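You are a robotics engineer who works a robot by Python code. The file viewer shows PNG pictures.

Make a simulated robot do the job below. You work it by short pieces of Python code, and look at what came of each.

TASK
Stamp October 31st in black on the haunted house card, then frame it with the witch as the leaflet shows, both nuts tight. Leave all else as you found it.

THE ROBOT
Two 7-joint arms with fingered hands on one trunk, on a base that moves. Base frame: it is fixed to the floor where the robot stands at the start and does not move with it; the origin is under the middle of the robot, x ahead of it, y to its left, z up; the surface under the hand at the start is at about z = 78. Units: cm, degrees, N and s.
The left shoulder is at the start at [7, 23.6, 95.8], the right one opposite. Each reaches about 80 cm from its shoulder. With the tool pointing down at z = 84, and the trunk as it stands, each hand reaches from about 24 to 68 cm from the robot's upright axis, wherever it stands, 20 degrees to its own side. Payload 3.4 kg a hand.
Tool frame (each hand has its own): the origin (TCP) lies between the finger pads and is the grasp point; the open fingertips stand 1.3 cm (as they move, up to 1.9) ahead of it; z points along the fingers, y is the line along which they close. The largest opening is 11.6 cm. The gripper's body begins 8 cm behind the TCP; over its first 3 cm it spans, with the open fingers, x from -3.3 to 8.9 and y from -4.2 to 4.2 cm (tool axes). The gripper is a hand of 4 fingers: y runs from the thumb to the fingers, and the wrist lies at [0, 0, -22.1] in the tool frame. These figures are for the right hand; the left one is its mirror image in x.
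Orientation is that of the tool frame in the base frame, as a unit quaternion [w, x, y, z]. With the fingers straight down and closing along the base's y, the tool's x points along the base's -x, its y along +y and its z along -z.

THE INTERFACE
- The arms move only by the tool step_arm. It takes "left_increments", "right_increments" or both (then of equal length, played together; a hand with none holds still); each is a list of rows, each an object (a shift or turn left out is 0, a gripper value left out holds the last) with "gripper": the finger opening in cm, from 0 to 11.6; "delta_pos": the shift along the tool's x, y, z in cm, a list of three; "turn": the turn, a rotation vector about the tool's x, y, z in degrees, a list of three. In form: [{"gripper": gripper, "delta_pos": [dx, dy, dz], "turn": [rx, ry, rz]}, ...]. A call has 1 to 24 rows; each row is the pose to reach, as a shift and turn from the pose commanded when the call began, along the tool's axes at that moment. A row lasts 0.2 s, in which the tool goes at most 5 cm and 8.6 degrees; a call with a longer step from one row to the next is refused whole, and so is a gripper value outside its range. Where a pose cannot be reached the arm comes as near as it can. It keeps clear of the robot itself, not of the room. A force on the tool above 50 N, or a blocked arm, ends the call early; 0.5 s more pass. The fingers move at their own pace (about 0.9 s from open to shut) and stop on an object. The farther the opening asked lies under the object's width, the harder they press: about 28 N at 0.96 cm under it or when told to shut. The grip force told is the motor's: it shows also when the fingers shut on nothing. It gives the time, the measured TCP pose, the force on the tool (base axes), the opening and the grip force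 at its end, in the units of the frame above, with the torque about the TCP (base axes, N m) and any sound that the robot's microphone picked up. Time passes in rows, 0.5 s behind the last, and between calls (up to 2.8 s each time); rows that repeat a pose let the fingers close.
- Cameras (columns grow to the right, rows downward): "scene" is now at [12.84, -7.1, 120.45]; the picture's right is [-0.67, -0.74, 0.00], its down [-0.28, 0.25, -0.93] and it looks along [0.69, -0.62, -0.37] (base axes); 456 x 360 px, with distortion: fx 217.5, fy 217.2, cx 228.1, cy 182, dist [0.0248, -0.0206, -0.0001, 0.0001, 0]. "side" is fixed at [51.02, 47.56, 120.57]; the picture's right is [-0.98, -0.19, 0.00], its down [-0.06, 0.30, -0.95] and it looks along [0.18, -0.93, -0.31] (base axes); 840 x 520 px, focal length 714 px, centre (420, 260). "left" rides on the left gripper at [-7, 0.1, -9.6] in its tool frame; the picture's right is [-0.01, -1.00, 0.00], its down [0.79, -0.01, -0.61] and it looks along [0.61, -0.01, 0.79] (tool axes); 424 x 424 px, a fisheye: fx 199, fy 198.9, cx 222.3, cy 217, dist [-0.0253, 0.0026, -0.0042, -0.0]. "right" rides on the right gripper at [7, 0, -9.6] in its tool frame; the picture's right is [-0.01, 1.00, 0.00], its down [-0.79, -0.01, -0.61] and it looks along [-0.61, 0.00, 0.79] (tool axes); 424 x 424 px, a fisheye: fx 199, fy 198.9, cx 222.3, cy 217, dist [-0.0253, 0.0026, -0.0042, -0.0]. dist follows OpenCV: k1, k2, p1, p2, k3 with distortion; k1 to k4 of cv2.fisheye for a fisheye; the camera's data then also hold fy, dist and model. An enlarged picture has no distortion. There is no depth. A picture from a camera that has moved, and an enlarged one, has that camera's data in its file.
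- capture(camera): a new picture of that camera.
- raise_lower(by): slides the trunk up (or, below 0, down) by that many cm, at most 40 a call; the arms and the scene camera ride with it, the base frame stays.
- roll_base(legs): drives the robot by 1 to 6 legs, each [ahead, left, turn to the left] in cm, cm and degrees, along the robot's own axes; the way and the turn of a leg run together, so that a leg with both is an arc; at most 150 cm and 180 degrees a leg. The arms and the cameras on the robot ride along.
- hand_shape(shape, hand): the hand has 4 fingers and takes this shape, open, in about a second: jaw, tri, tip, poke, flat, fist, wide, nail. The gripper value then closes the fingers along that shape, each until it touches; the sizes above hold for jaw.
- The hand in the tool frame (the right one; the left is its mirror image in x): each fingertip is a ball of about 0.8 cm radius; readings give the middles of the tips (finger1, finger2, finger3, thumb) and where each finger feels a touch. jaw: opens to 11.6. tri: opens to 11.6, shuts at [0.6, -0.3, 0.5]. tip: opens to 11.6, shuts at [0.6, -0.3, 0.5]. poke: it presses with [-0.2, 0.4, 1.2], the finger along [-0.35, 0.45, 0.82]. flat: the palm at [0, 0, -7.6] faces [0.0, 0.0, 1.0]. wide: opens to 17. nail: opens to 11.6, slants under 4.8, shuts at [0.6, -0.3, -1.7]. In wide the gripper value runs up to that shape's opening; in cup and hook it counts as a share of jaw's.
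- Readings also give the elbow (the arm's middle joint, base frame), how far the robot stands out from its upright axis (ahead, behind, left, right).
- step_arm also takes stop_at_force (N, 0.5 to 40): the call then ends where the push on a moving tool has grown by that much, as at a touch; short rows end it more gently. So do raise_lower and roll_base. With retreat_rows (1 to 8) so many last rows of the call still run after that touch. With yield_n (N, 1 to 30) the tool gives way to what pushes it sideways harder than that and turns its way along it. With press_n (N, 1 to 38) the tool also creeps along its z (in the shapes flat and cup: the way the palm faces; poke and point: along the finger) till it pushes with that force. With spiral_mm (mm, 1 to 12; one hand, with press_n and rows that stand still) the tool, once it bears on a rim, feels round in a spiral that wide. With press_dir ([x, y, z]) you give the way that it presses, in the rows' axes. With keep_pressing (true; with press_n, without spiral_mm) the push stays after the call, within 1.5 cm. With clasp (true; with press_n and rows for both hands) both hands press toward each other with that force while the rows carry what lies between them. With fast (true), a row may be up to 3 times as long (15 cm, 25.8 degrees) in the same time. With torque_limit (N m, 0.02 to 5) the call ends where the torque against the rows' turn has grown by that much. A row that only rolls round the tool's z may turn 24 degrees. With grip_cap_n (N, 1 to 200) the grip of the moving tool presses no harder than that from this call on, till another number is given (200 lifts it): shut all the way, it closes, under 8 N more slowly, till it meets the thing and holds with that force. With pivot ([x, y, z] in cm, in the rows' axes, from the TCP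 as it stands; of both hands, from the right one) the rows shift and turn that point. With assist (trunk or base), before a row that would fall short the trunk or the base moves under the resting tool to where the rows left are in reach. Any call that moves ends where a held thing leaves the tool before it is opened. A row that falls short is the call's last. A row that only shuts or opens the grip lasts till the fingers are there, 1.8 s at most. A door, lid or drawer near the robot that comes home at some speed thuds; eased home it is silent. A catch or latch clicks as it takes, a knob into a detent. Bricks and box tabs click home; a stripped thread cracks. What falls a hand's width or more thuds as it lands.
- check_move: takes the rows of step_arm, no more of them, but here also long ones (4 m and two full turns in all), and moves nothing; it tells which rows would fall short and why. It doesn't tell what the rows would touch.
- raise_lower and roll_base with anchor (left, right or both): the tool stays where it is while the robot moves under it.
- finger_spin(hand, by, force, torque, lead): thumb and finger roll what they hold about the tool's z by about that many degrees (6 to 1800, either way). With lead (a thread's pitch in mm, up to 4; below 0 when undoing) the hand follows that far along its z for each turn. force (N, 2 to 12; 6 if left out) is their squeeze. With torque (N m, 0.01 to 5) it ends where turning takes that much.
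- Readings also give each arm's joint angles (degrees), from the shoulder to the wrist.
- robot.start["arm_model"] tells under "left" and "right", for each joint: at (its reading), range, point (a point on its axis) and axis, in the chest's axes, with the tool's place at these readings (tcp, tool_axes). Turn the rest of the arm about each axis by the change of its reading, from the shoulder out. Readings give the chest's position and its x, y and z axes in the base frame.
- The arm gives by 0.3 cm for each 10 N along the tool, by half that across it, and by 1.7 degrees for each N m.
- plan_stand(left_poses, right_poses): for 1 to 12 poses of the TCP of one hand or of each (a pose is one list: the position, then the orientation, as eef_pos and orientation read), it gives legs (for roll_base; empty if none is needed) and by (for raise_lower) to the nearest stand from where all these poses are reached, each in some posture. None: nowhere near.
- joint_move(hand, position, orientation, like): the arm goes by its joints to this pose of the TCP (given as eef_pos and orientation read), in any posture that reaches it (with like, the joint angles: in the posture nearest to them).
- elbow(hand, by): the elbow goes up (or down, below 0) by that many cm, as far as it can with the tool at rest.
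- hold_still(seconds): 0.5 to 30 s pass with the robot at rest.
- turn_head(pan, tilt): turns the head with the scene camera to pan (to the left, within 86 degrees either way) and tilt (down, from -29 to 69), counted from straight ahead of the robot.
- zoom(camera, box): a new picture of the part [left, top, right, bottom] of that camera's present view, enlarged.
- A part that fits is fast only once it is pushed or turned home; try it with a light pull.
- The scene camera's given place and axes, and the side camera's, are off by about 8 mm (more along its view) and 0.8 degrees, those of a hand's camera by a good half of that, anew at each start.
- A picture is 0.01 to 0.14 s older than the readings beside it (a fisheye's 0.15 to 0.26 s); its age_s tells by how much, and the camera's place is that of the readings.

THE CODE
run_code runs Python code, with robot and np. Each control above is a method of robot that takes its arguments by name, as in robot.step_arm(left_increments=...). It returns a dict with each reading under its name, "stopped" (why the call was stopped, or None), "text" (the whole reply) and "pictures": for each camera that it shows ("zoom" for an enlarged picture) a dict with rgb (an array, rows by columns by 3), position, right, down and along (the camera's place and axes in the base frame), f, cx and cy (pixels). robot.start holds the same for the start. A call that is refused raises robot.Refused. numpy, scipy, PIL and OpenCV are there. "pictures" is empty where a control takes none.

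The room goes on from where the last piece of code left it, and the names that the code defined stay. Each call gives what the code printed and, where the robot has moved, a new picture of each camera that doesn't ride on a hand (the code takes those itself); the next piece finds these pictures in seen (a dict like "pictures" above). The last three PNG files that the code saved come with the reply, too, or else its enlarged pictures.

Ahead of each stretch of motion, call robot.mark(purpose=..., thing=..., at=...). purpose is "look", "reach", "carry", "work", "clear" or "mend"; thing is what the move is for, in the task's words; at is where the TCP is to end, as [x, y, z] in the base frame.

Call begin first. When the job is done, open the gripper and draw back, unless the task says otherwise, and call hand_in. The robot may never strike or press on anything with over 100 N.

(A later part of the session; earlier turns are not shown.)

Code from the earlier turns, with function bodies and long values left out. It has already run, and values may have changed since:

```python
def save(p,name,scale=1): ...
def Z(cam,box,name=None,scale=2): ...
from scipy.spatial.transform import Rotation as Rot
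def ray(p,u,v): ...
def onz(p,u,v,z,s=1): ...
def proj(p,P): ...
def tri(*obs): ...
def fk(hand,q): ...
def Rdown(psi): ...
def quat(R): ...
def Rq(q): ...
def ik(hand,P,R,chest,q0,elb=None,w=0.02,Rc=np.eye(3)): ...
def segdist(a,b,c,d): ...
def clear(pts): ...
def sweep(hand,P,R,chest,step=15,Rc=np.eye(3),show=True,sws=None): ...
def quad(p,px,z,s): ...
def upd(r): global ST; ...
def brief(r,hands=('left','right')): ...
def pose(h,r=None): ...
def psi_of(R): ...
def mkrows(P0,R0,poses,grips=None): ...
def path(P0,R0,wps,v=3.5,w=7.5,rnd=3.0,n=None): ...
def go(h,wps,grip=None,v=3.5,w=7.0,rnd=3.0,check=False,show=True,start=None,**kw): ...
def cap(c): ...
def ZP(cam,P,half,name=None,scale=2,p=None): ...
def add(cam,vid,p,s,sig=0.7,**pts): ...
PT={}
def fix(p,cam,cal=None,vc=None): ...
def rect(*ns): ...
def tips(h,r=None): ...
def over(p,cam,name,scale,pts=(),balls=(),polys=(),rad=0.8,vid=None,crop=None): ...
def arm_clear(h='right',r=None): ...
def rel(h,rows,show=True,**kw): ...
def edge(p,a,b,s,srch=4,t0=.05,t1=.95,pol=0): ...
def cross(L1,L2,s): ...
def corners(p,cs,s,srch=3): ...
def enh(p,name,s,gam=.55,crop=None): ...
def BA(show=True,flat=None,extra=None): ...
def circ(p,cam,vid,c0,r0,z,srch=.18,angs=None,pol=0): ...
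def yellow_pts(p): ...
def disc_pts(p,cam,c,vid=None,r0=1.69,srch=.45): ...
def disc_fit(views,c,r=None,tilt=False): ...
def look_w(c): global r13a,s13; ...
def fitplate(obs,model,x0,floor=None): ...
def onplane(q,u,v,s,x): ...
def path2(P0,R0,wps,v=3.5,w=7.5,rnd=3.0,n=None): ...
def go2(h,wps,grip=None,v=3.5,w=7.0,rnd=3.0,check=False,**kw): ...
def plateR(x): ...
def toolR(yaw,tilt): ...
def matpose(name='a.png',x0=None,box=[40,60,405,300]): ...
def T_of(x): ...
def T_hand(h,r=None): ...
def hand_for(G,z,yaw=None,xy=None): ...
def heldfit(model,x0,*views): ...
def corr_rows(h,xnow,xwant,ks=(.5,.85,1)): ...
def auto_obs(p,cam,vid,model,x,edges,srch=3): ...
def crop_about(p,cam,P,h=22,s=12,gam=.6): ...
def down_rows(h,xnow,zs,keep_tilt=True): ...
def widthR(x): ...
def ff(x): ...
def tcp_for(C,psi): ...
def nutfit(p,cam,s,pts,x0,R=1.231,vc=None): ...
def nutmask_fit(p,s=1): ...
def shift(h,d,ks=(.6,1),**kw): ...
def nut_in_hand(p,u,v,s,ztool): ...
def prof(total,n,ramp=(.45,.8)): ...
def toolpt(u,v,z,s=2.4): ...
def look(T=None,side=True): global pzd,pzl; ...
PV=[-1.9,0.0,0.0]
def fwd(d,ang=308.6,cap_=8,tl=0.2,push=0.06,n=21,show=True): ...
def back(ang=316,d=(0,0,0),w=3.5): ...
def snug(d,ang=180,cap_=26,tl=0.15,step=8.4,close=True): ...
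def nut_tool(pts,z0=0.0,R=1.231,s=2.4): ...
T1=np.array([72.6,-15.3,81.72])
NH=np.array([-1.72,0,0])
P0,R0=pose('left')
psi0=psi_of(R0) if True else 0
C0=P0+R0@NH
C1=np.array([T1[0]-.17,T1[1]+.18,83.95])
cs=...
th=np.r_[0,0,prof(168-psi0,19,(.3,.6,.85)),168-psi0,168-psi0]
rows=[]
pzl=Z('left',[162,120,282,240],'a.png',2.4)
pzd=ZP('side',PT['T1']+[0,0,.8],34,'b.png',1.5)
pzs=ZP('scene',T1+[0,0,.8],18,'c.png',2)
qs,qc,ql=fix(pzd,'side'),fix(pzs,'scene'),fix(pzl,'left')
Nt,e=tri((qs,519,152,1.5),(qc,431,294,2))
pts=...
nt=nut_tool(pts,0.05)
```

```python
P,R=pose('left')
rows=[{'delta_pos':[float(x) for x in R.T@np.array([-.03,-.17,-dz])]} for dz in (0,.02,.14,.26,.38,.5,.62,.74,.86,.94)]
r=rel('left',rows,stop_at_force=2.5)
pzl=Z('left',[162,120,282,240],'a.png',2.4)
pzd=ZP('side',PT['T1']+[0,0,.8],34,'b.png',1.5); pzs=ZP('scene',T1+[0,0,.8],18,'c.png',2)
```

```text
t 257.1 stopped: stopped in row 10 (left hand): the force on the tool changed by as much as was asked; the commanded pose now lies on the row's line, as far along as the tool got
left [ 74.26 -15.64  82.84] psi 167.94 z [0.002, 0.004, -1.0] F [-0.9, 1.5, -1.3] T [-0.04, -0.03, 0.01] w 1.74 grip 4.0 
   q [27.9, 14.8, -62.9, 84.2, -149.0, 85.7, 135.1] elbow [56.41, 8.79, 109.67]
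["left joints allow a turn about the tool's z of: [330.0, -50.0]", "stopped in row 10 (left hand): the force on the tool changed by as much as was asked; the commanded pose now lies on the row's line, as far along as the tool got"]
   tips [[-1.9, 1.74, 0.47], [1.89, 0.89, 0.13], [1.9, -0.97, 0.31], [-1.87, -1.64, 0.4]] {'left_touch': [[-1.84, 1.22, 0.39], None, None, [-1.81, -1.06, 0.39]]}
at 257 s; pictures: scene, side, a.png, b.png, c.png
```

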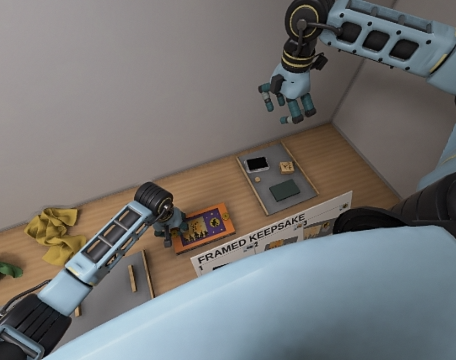

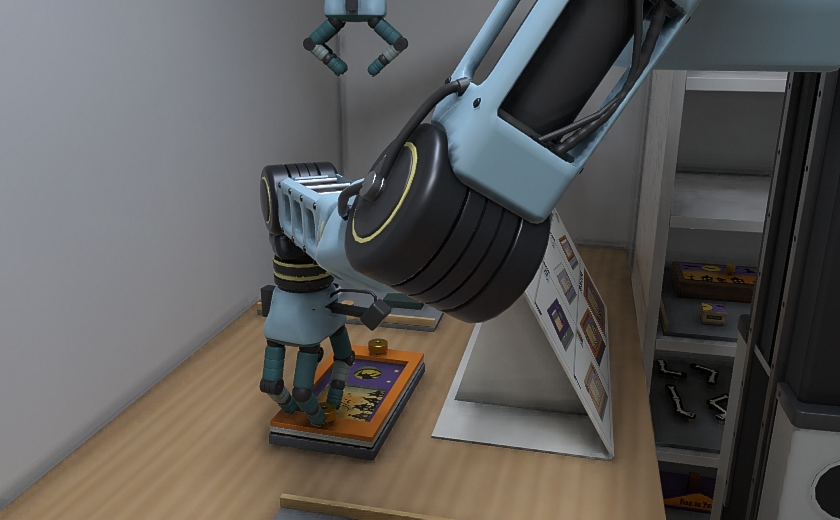

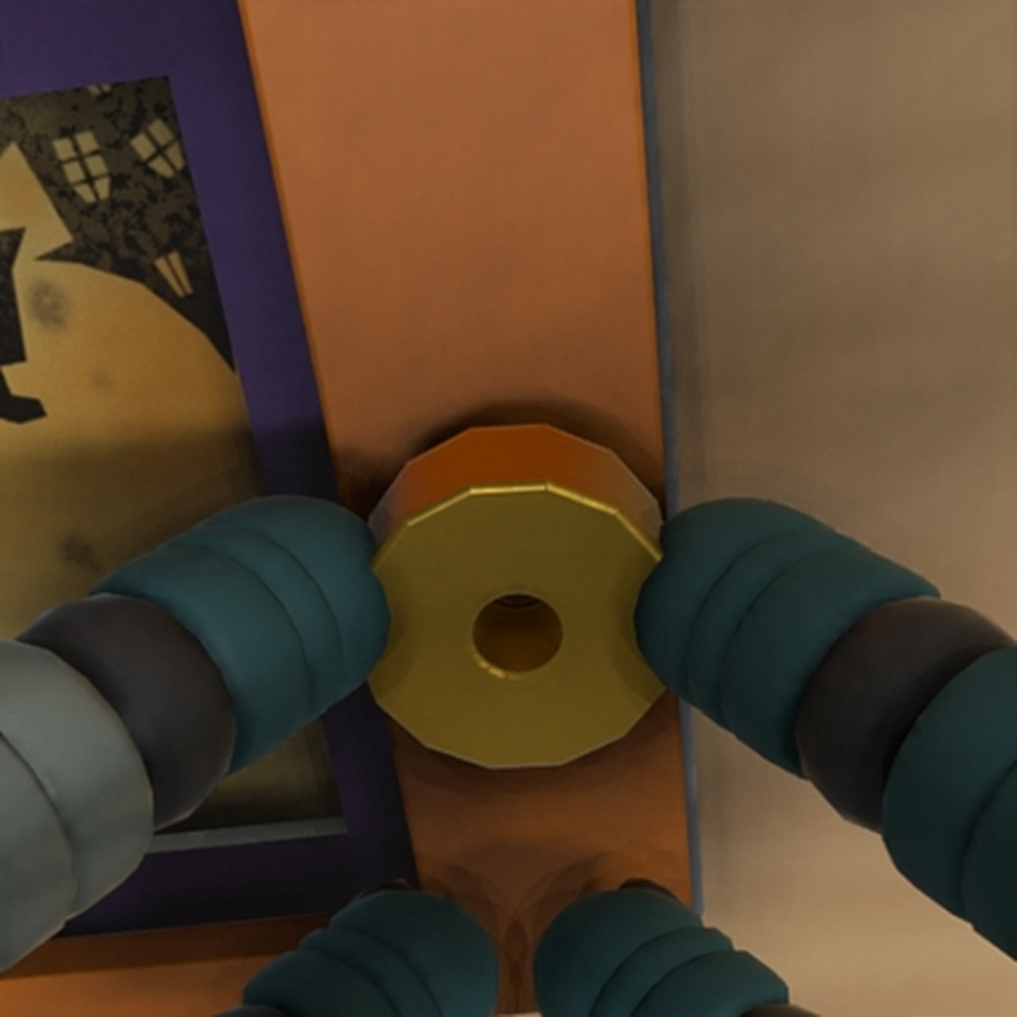

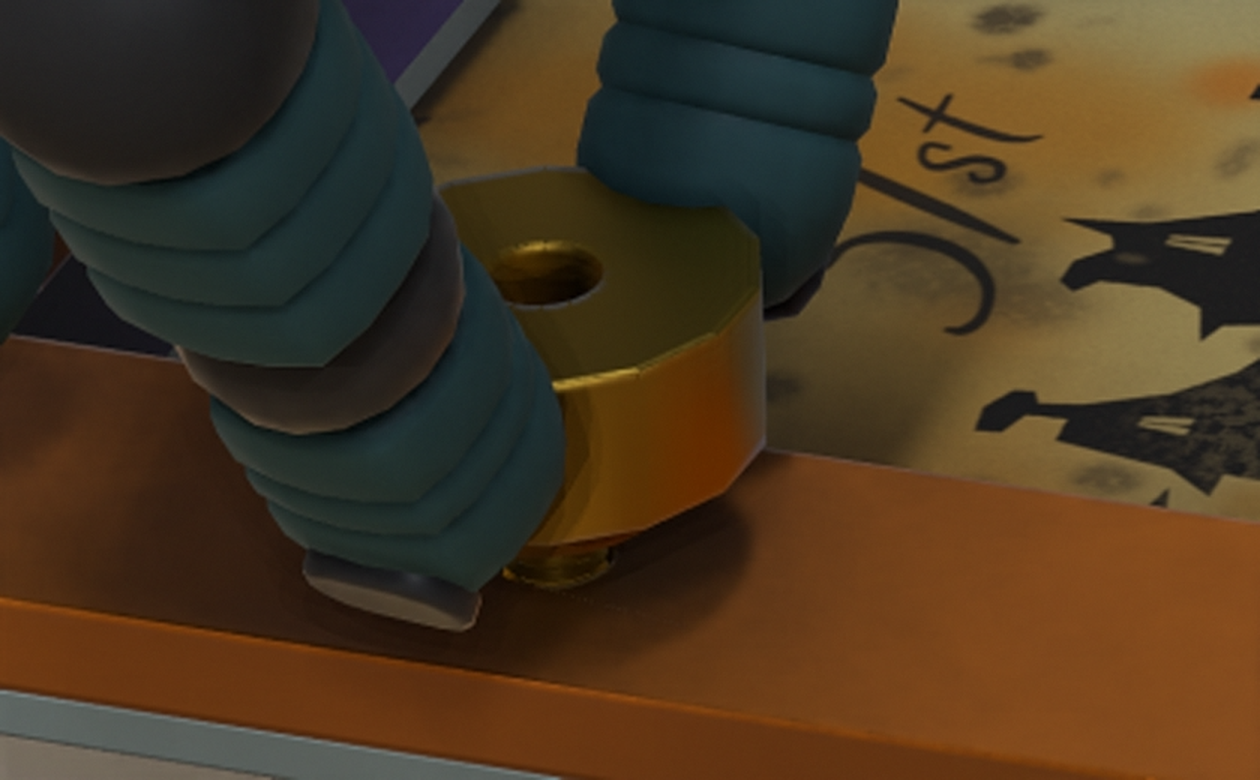

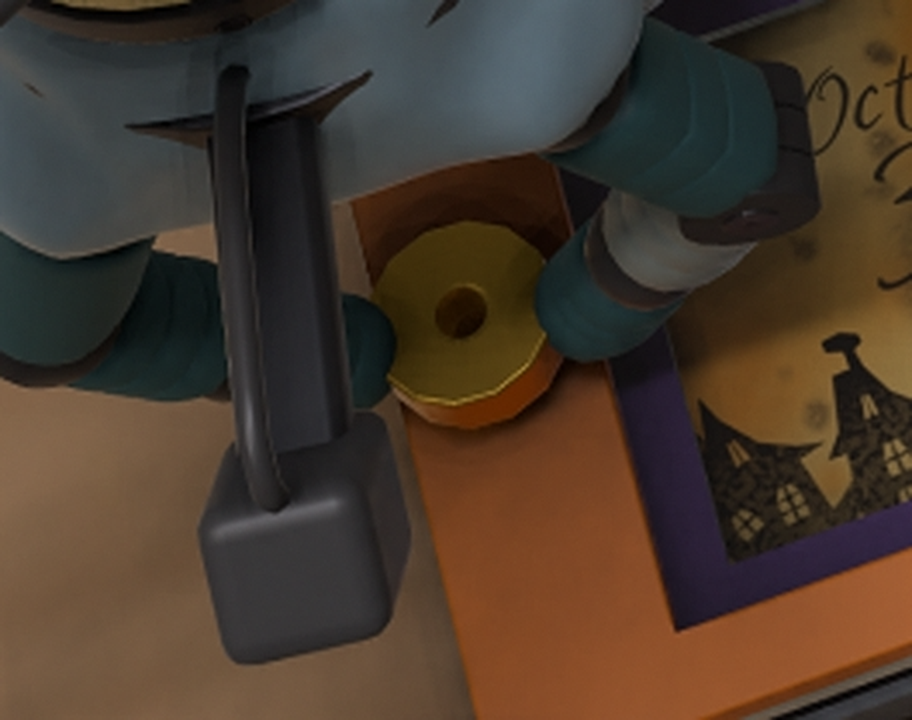

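```python
robot.mark(purpose='work',thing='second brass nut',at=[74.3,-15.6,82.4])
P,R=pose('left'); d=R.T@np.array([0,.03,0])
rows=[{'delta_pos':[float(d[0]),float(d[1]),float(0.04+0.1*a/360)],'turn':[0,0,float(a)]} for a in prof(316,23)]
t=robot.check_move(left_increments=rows,pivot=[-1.83,0,0])['text']; print(t)
if t.startswith('every row'):
    r=rel('left',rows,pivot=[-1.83,0,0],fast=True,torque_limit=0.2)
    pa=Z('left',[162,120,282,240],'c.png',2.4)
    if r['stopped'] is None and np.linalg.norm(r['left_wrist_force'])<6:
        r=back(316,(0,0,-.04)); brief(r,['left'])
    pzl=Z('left',[162,120,282,240],'a.png',2.4); pzd=ZP('side',PT['T1']+[0,0,.8],34,'b.png',1.5)
```

```text
every row is in reach
left fingertips at the last pose, as now bent (base frame): [[73.3, -16.7, 82.3], [76.0, -14.0, 82.5], [75.1, -12.5, 82.4], [71.5, -13.9, 82.3]]
t 262.4 stopped: None
left [ 74.02 -14.24  82.74] psi -148.20 z [-0.002, -0.001, -1.0] F [-2.3, -3.5, -0.4] T [-0.01, 0.02, 0.02] w 1.59 grip 9.5 
   q [70.3, 17.3, -118.7, 86.6, -110.5, 56.0, -156.9] elbow [67.38, 9.75, 122.65]
["left joints allow a turn about the tool's z of: [20.0, -360.0]"]
   tips [[-1.9, 1.74, 0.47], [1.87, 0.63, 0.04], [1.92, -0.63, 0.18], [-1.78, -1.49, 0.45]] {'left_touch': [[-1.85, 1.22, 0.37], None, None, [-1.85, -1.13, 0.41]]}
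t 267.4 stopped: None
left [ 74.3  -15.64  82.72] psi 168.41 z [-0.001, 0.008, -1.0] F [-0.4, -0.3, 0.4] T [0.0, -0.01, 0.02] w 3.58 grip 0.0 
   q [28.3, 14.9, -63.4, 83.8, -148.5, 85.6, 135.6] elbow [56.5, 9.0, 109.82]
["left joints allow a turn about the tool's z of: [330.0, -50.0]"]
at 267 s; pictures: scene, side, c.png, a.png, b.png
```

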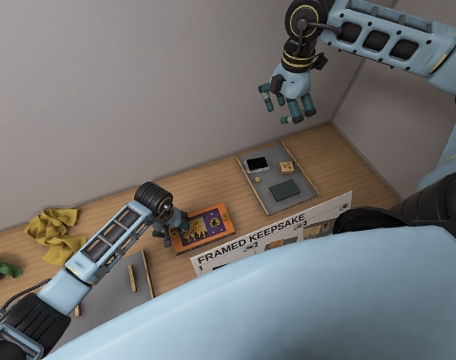

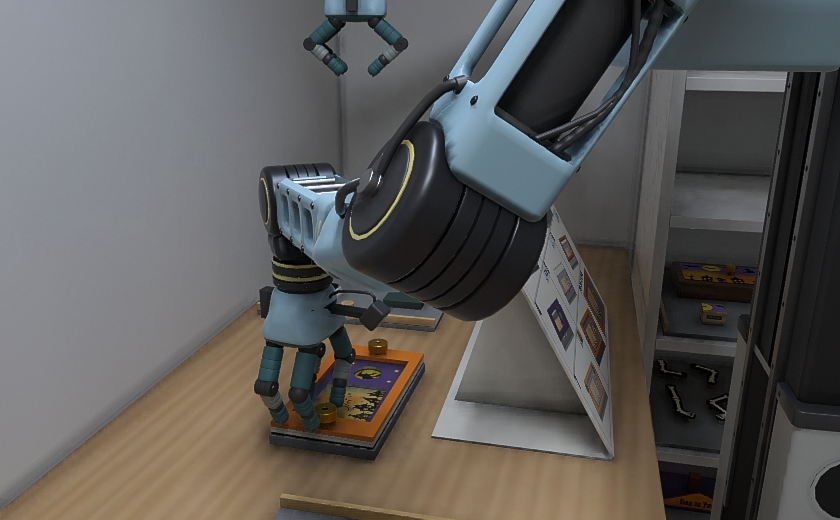

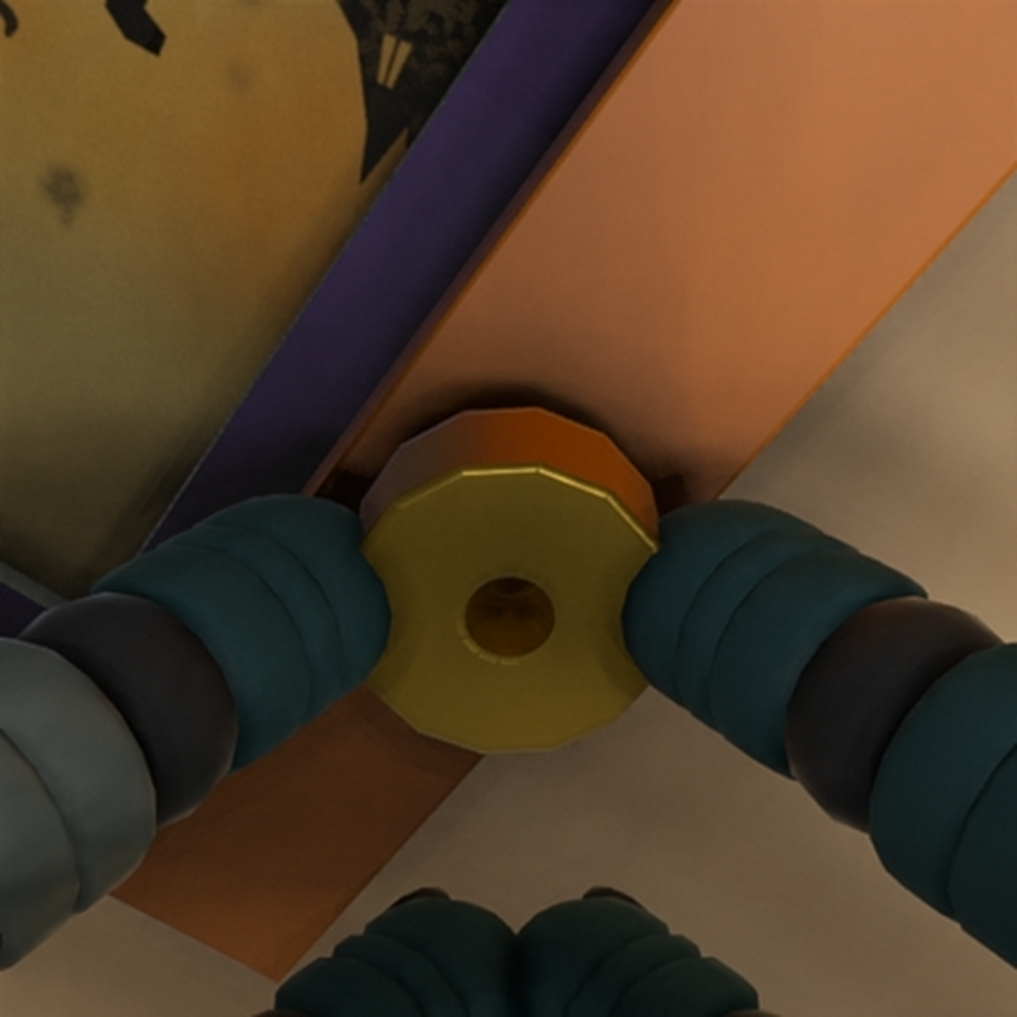

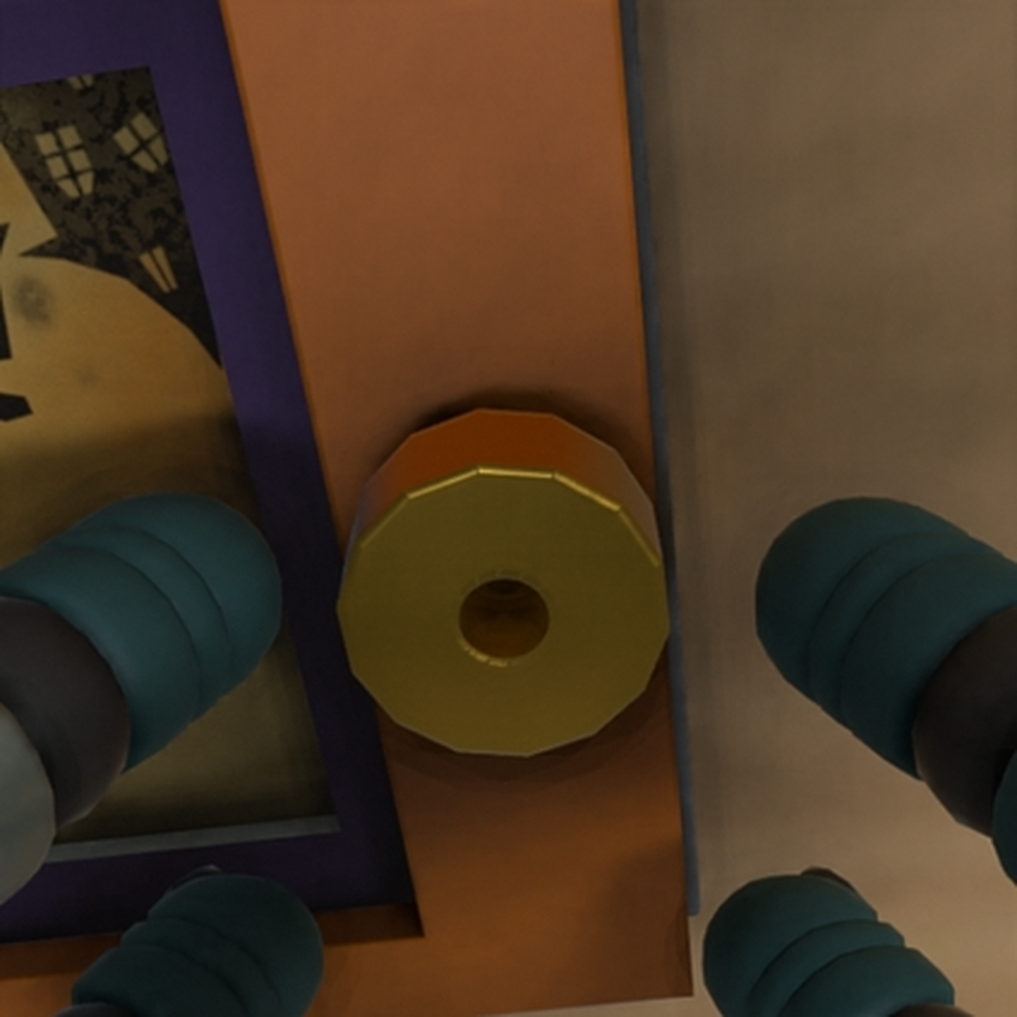

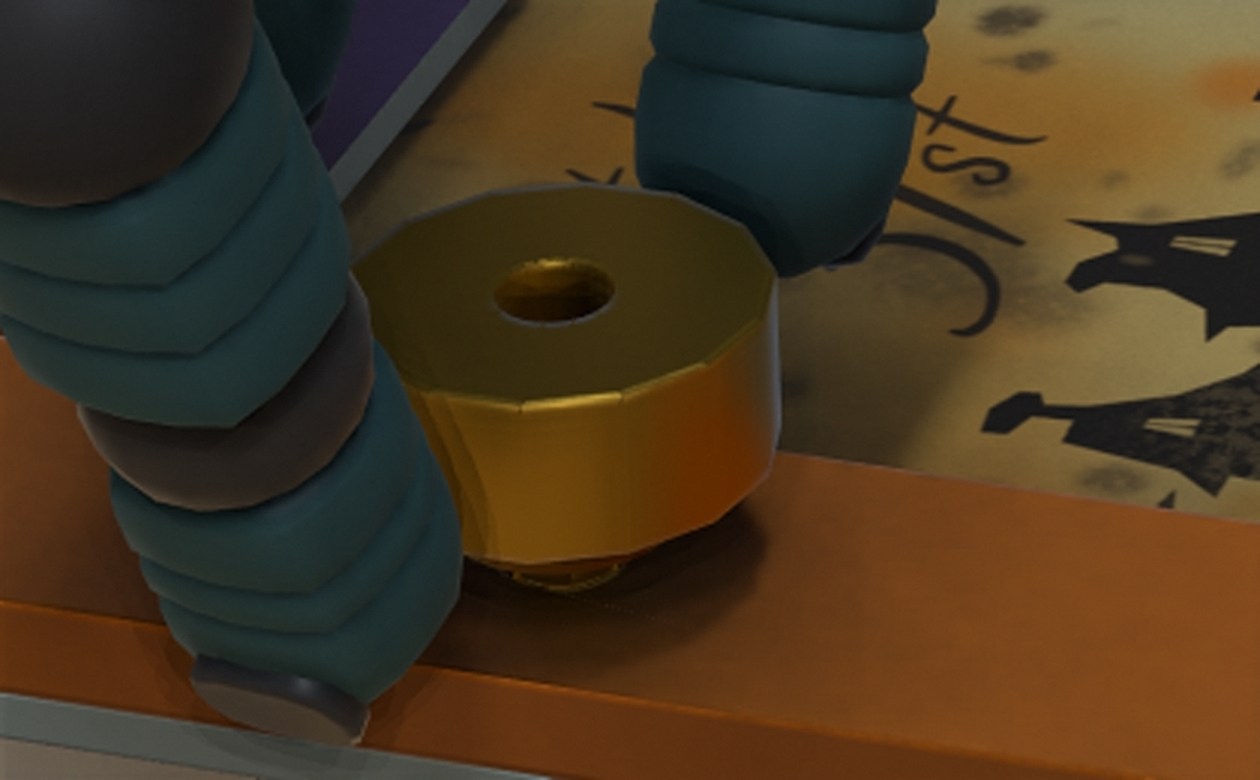

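```python
def lookT1():
    global pzl,pzd
    pzl=Z('left',[162,120,282,240],'a.png',2.4); pzd=ZP('side',PT['T1']+[0,0,.8],34,'b.png',1.5)
good=lambda r: r['stopped'] is None and np.linalg.norm(r['left_wrist_force'])<6.5 and abs(r['left_torque'][2])<0.15
r=fwd([-.04,.10,0.03],316,push=0)
if good(r):
    r=back(338); print(r['stopped'],r['left_joint angles']); Z('left',[162,120,282,240],'c.png',2.4)
    r=fwd([0,0,0],338,push=0,n=22)
    if good(r): r=back(338); print(r['stopped'],r['left_joint angles'])
lookT1()
```

```text
t 273.5 stopped: None
left [ 73.98 -14.29  82.7 ] psi -147.95 z [0.005, 0.006, -1.0] F [0.4, 0.6, 0.4] T [-0.01, -0.04, 0.01] w 1.71 grip 7.9 
   q [70.7, 16.6, -119.4, 86.6, -110.5, 55.9, -155.8] elbow [67.2, 9.41, 122.86]
["left joints allow a turn about the tool's z of: [20.0, -360.0]"]
   tips [[-1.89, 1.73, 0.4], [1.88, 0.75, 0.07], [1.93, -0.6, 0.14], [-1.87, -1.69, 0.51]] {'left_touch': [[-1.91, 1.21, 0.4], None, None, [-1.8, -1.21, 0.49]]}
torque about nut [-0.01 -0.04  0.02]
None [25.1, 14.3, -59.2, 84.7, -151.8, 87.0, 154.5]
t 285.1 stopped: None
left [ 73.97 -14.32  82.56] psi -147.95 z [0.003, 0.003, -1.0] F [2.8, 0.7, 0.5] T [0.02, -0.01, 0.06] w 1.76 grip 7.7 
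   q [70.8, 16.3, -120.0, 86.3, -110.2, 55.3, -155.8] elbow [67.81, 9.65, 122.81]
["left joints allow a turn about the tool's z of: [20.0, -360.0]"]
   tips [[-1.88, 1.75, 0.41], [1.95, 0.73, 0.17], [1.87, -0.59, 0.16], [-1.87, -1.71, 0.39]] {'left_touch': [[-1.84, 1.19, 0.39], None, None, [-1.76, -1.22, 0.31]]}
torque about nut [ 0.02 -0.01  0.04]
None [25.2, 14.8, -59.6, 84.7, -151.4, 86.3, 154.8]
at 290 s; pictures: scene, side, c.png, a.png, b.png
```

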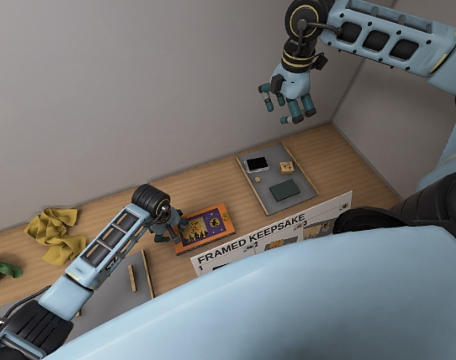

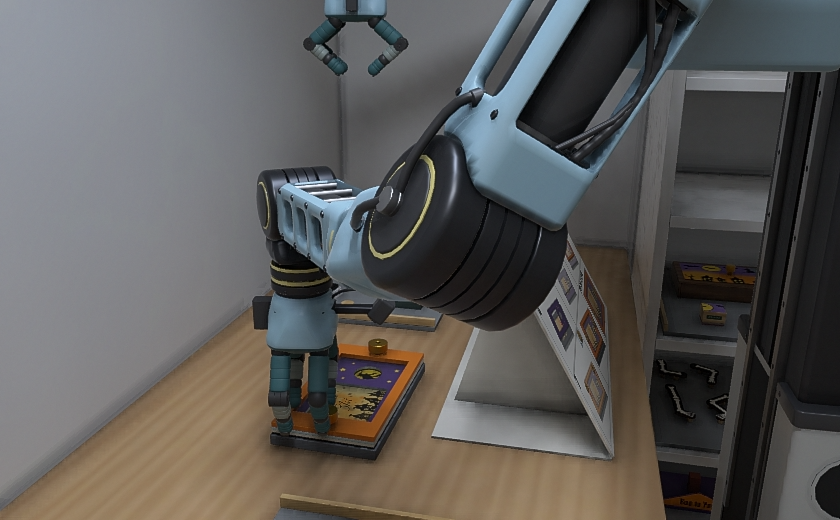

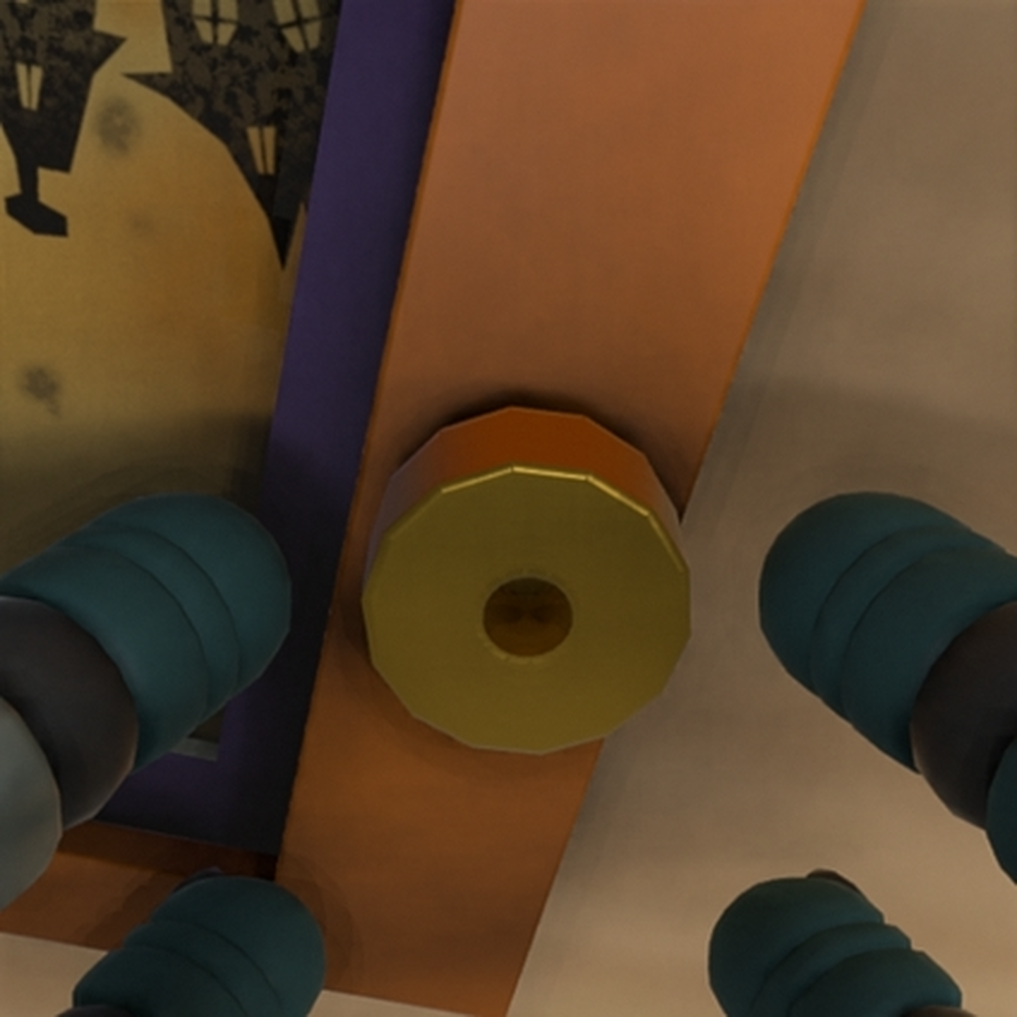

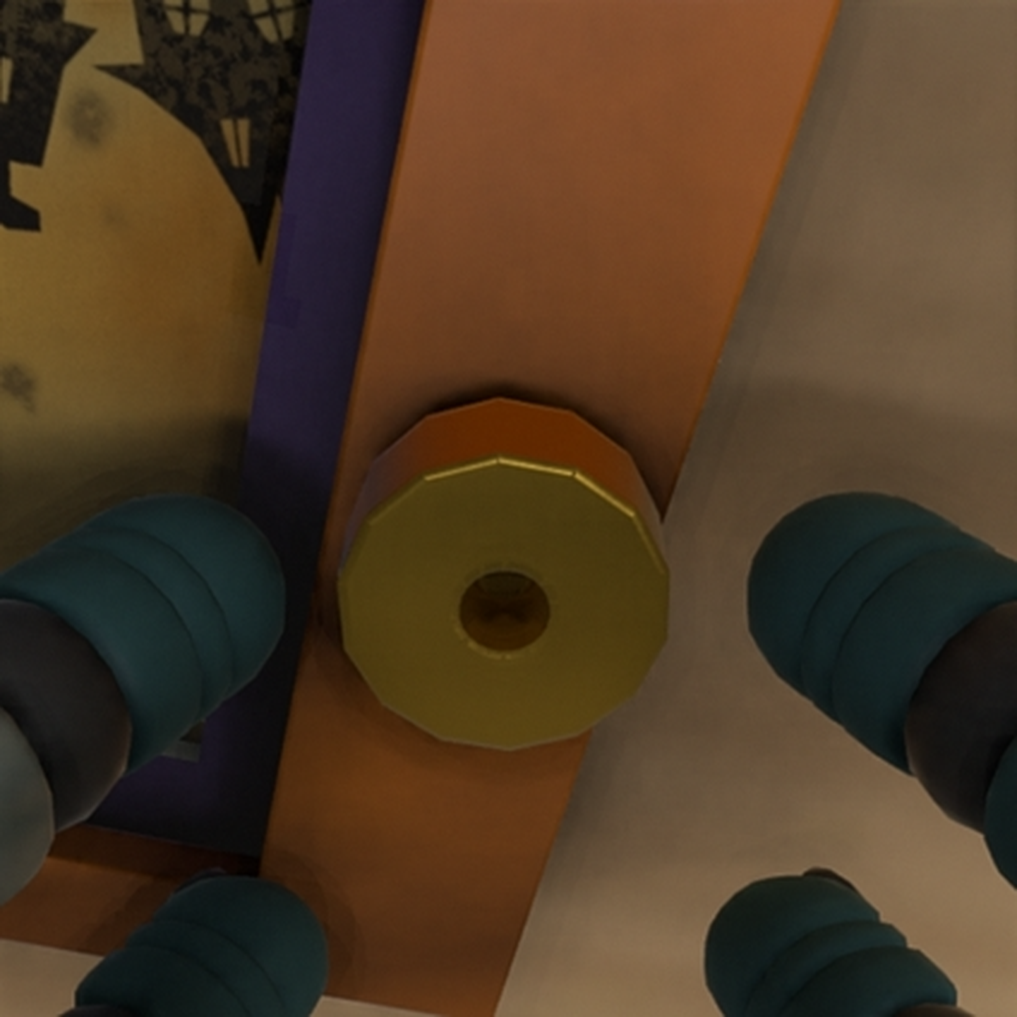

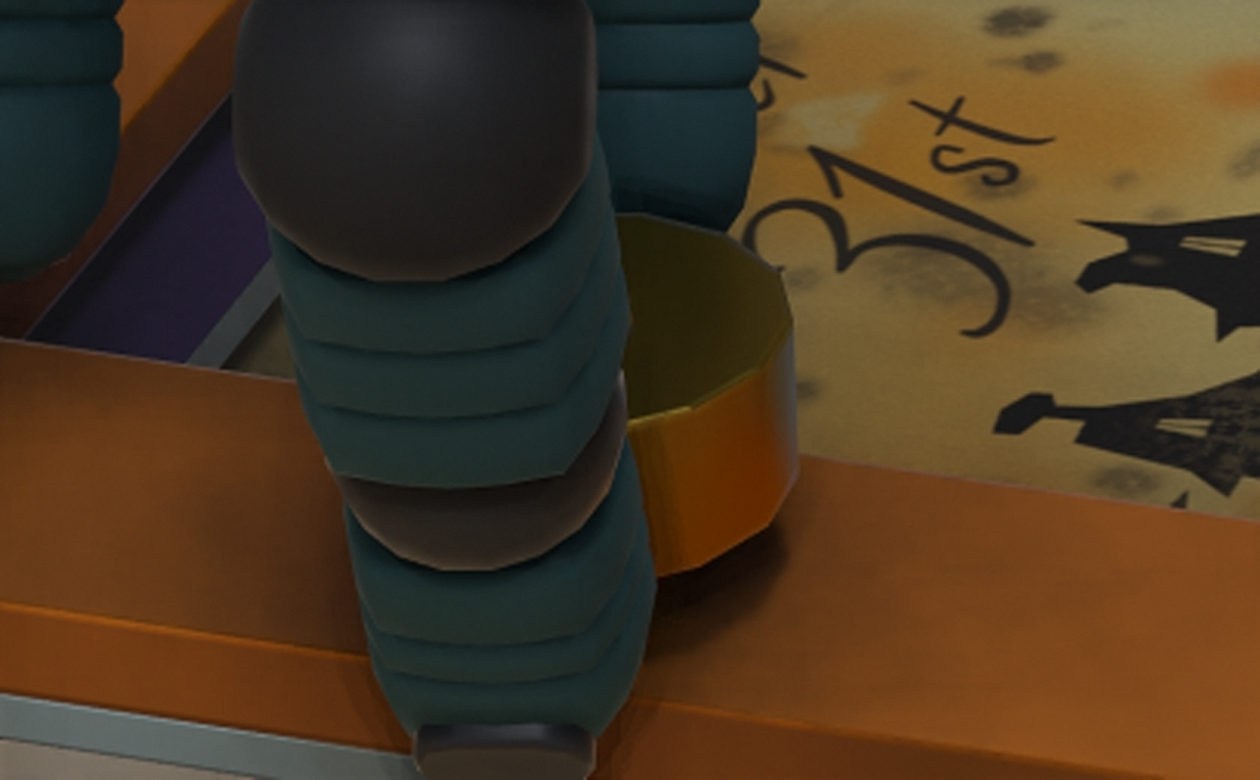

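```python
r=fwd([-.09,.11,0.03],338,push=0,n=22,tl=0.13)
if good(r) and r['left_torque'][2]<0.09: r=back(338); print(r['stopped'],r['left_joint angles'])
lookT1()
```

```text
t 296.1 stopped: None
left [ 73.91 -14.48  82.47] psi -148.20 z [0.005, 0.004, -1.0] F [2.7, 0.0, 0.3] T [0.01, 0.02, 0.04] w 1.77 grip 7.8 
   q [71.1, 16.1, -120.5, 86.2, -110.0, 54.8, -155.8] elbow [67.66, 9.15, 122.97]
["left joints allow a turn about the tool's z of: [20.0, -360.0]"]
   tips [[-1.83, 1.71, 0.47], [1.9, 0.81, 0.07], [1.91, -0.6, 0.02], [-1.9, -1.83, 0.45]] {'left_touch': [[-1.89, 1.17, 0.38], None, None, [-1.75, -1.21, 0.43]]}
torque about nut [0.01 0.03 0.01]
None [25.6, 14.4, -60.1, 84.1, -151.0, 86.2, 155.0]
at 301 s; pictures: scene, side, a.png, b.png
```

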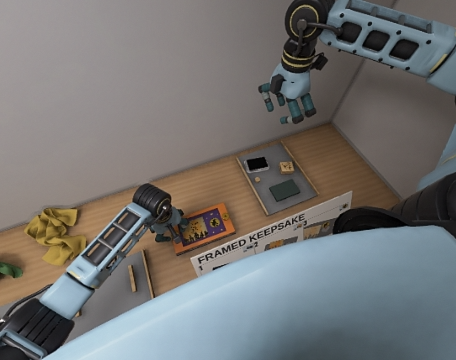

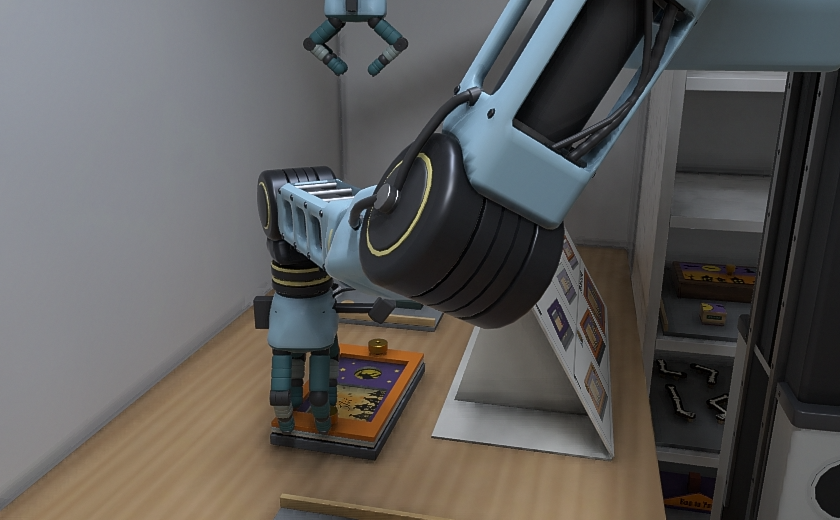

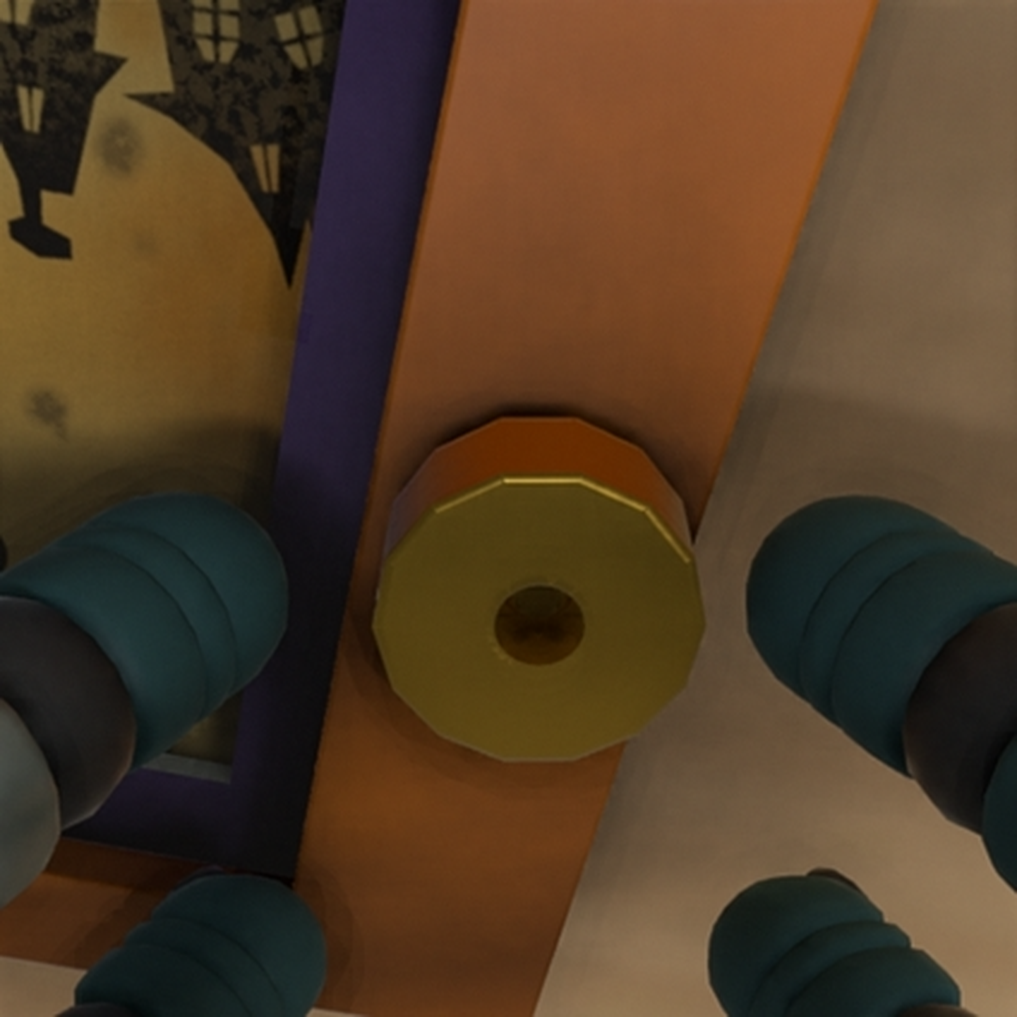

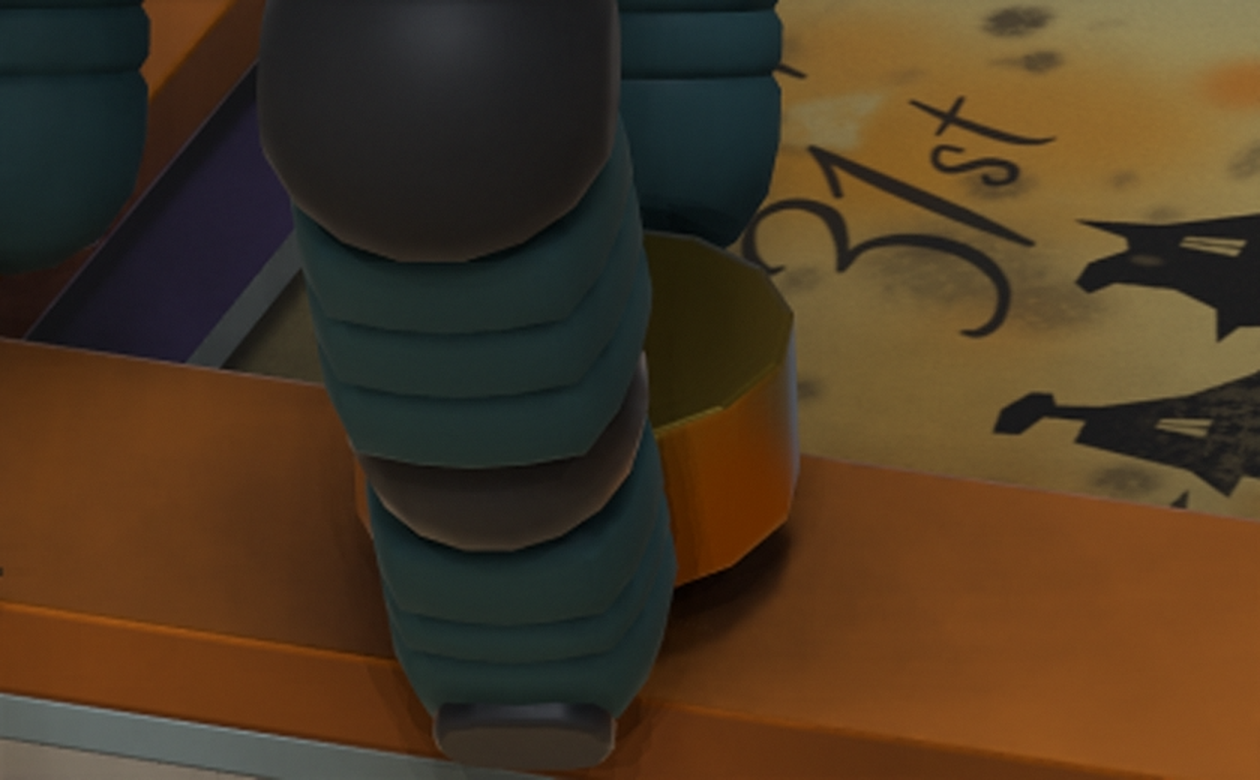

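```python
def nuttorque(r):
    P,R=pose('left'); F=np.array(r.get('left_mean force',r['left_wrist_force'])); T=np.array(r['left_torque'])
    return (T-np.cross(R@np.array([PV[0],PV[1],.45])/100,F))[2]
r=snug([0,-.15,0.03],180)
if r['stopped'] is None and nuttorque(r)<0.1 and np.linalg.norm(r['left_wrist_force'])<7:
    P,R=pose('left'); F=np.array(r['left_wrist_force']); dd=R.T@np.array([F[0]*.015,F[1]*.015,0])
    r=snug(dd,150,close=False,step=6.5,tl=0.15)
lookT1()
```

```text
t 306.9 stopped: None
left [ 70.45 -15.69  82.36] psi 9.99 z [0.005, 0.007, -1.0] F [2.4, 0.8, -0.8] T [0.0, -0.05, -0.01] w 1.54 grip 25.7 
   q [51.4, 21.6, -98.6, 91.3, -128.9, 70.9, 0.1] elbow [62.94, 11.5, 116.4]
["left joints allow a turn about the tool's z of: [190.0, -200.0]"]
   tips [[-1.86, 0.21, -0.07], [1.93, 0.43, -0.1], [1.94, -0.35, -0.12], [-1.83, -0.68, -0.04]] {}
torque about nut [-0.   -0.05 -0.02]
t 308.6 stopped: stopped in row 7 (left hand): the held thing left the tool; the commanded pose is now the measured one
left [ 70.74 -14.78  82.36] psi -17.83 z [0.005, 0.005, -1.0] F [3.8, 0.0, 0.9] T [-0.02, 0.02, 0.08] w 0.77 grip 0.1 
   q [55.7, 22.3, -103.4, 92.1, -125.9, 67.9, -26.0] elbow [63.85, 12.13, 117.91]
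["left joints allow a turn about the tool's z of: [160.0, -230.0]", 'stopped in row 7 (left hand): the held thing left the tool; the commanded pose is now the measured one']
   tips [[-1.83, 1.04, 0.5], [1.84, 1.02, 0.47], [1.98, -1.25, 0.43], [-1.83, -1.19, 0.42]] {'left_touch': [None, None, None, [-1.38, -0.98, 0.47]]}
torque about nut [-0.01  0.05  0.06]
at 309 s; pictures: scene, side, a.png, b.png
```

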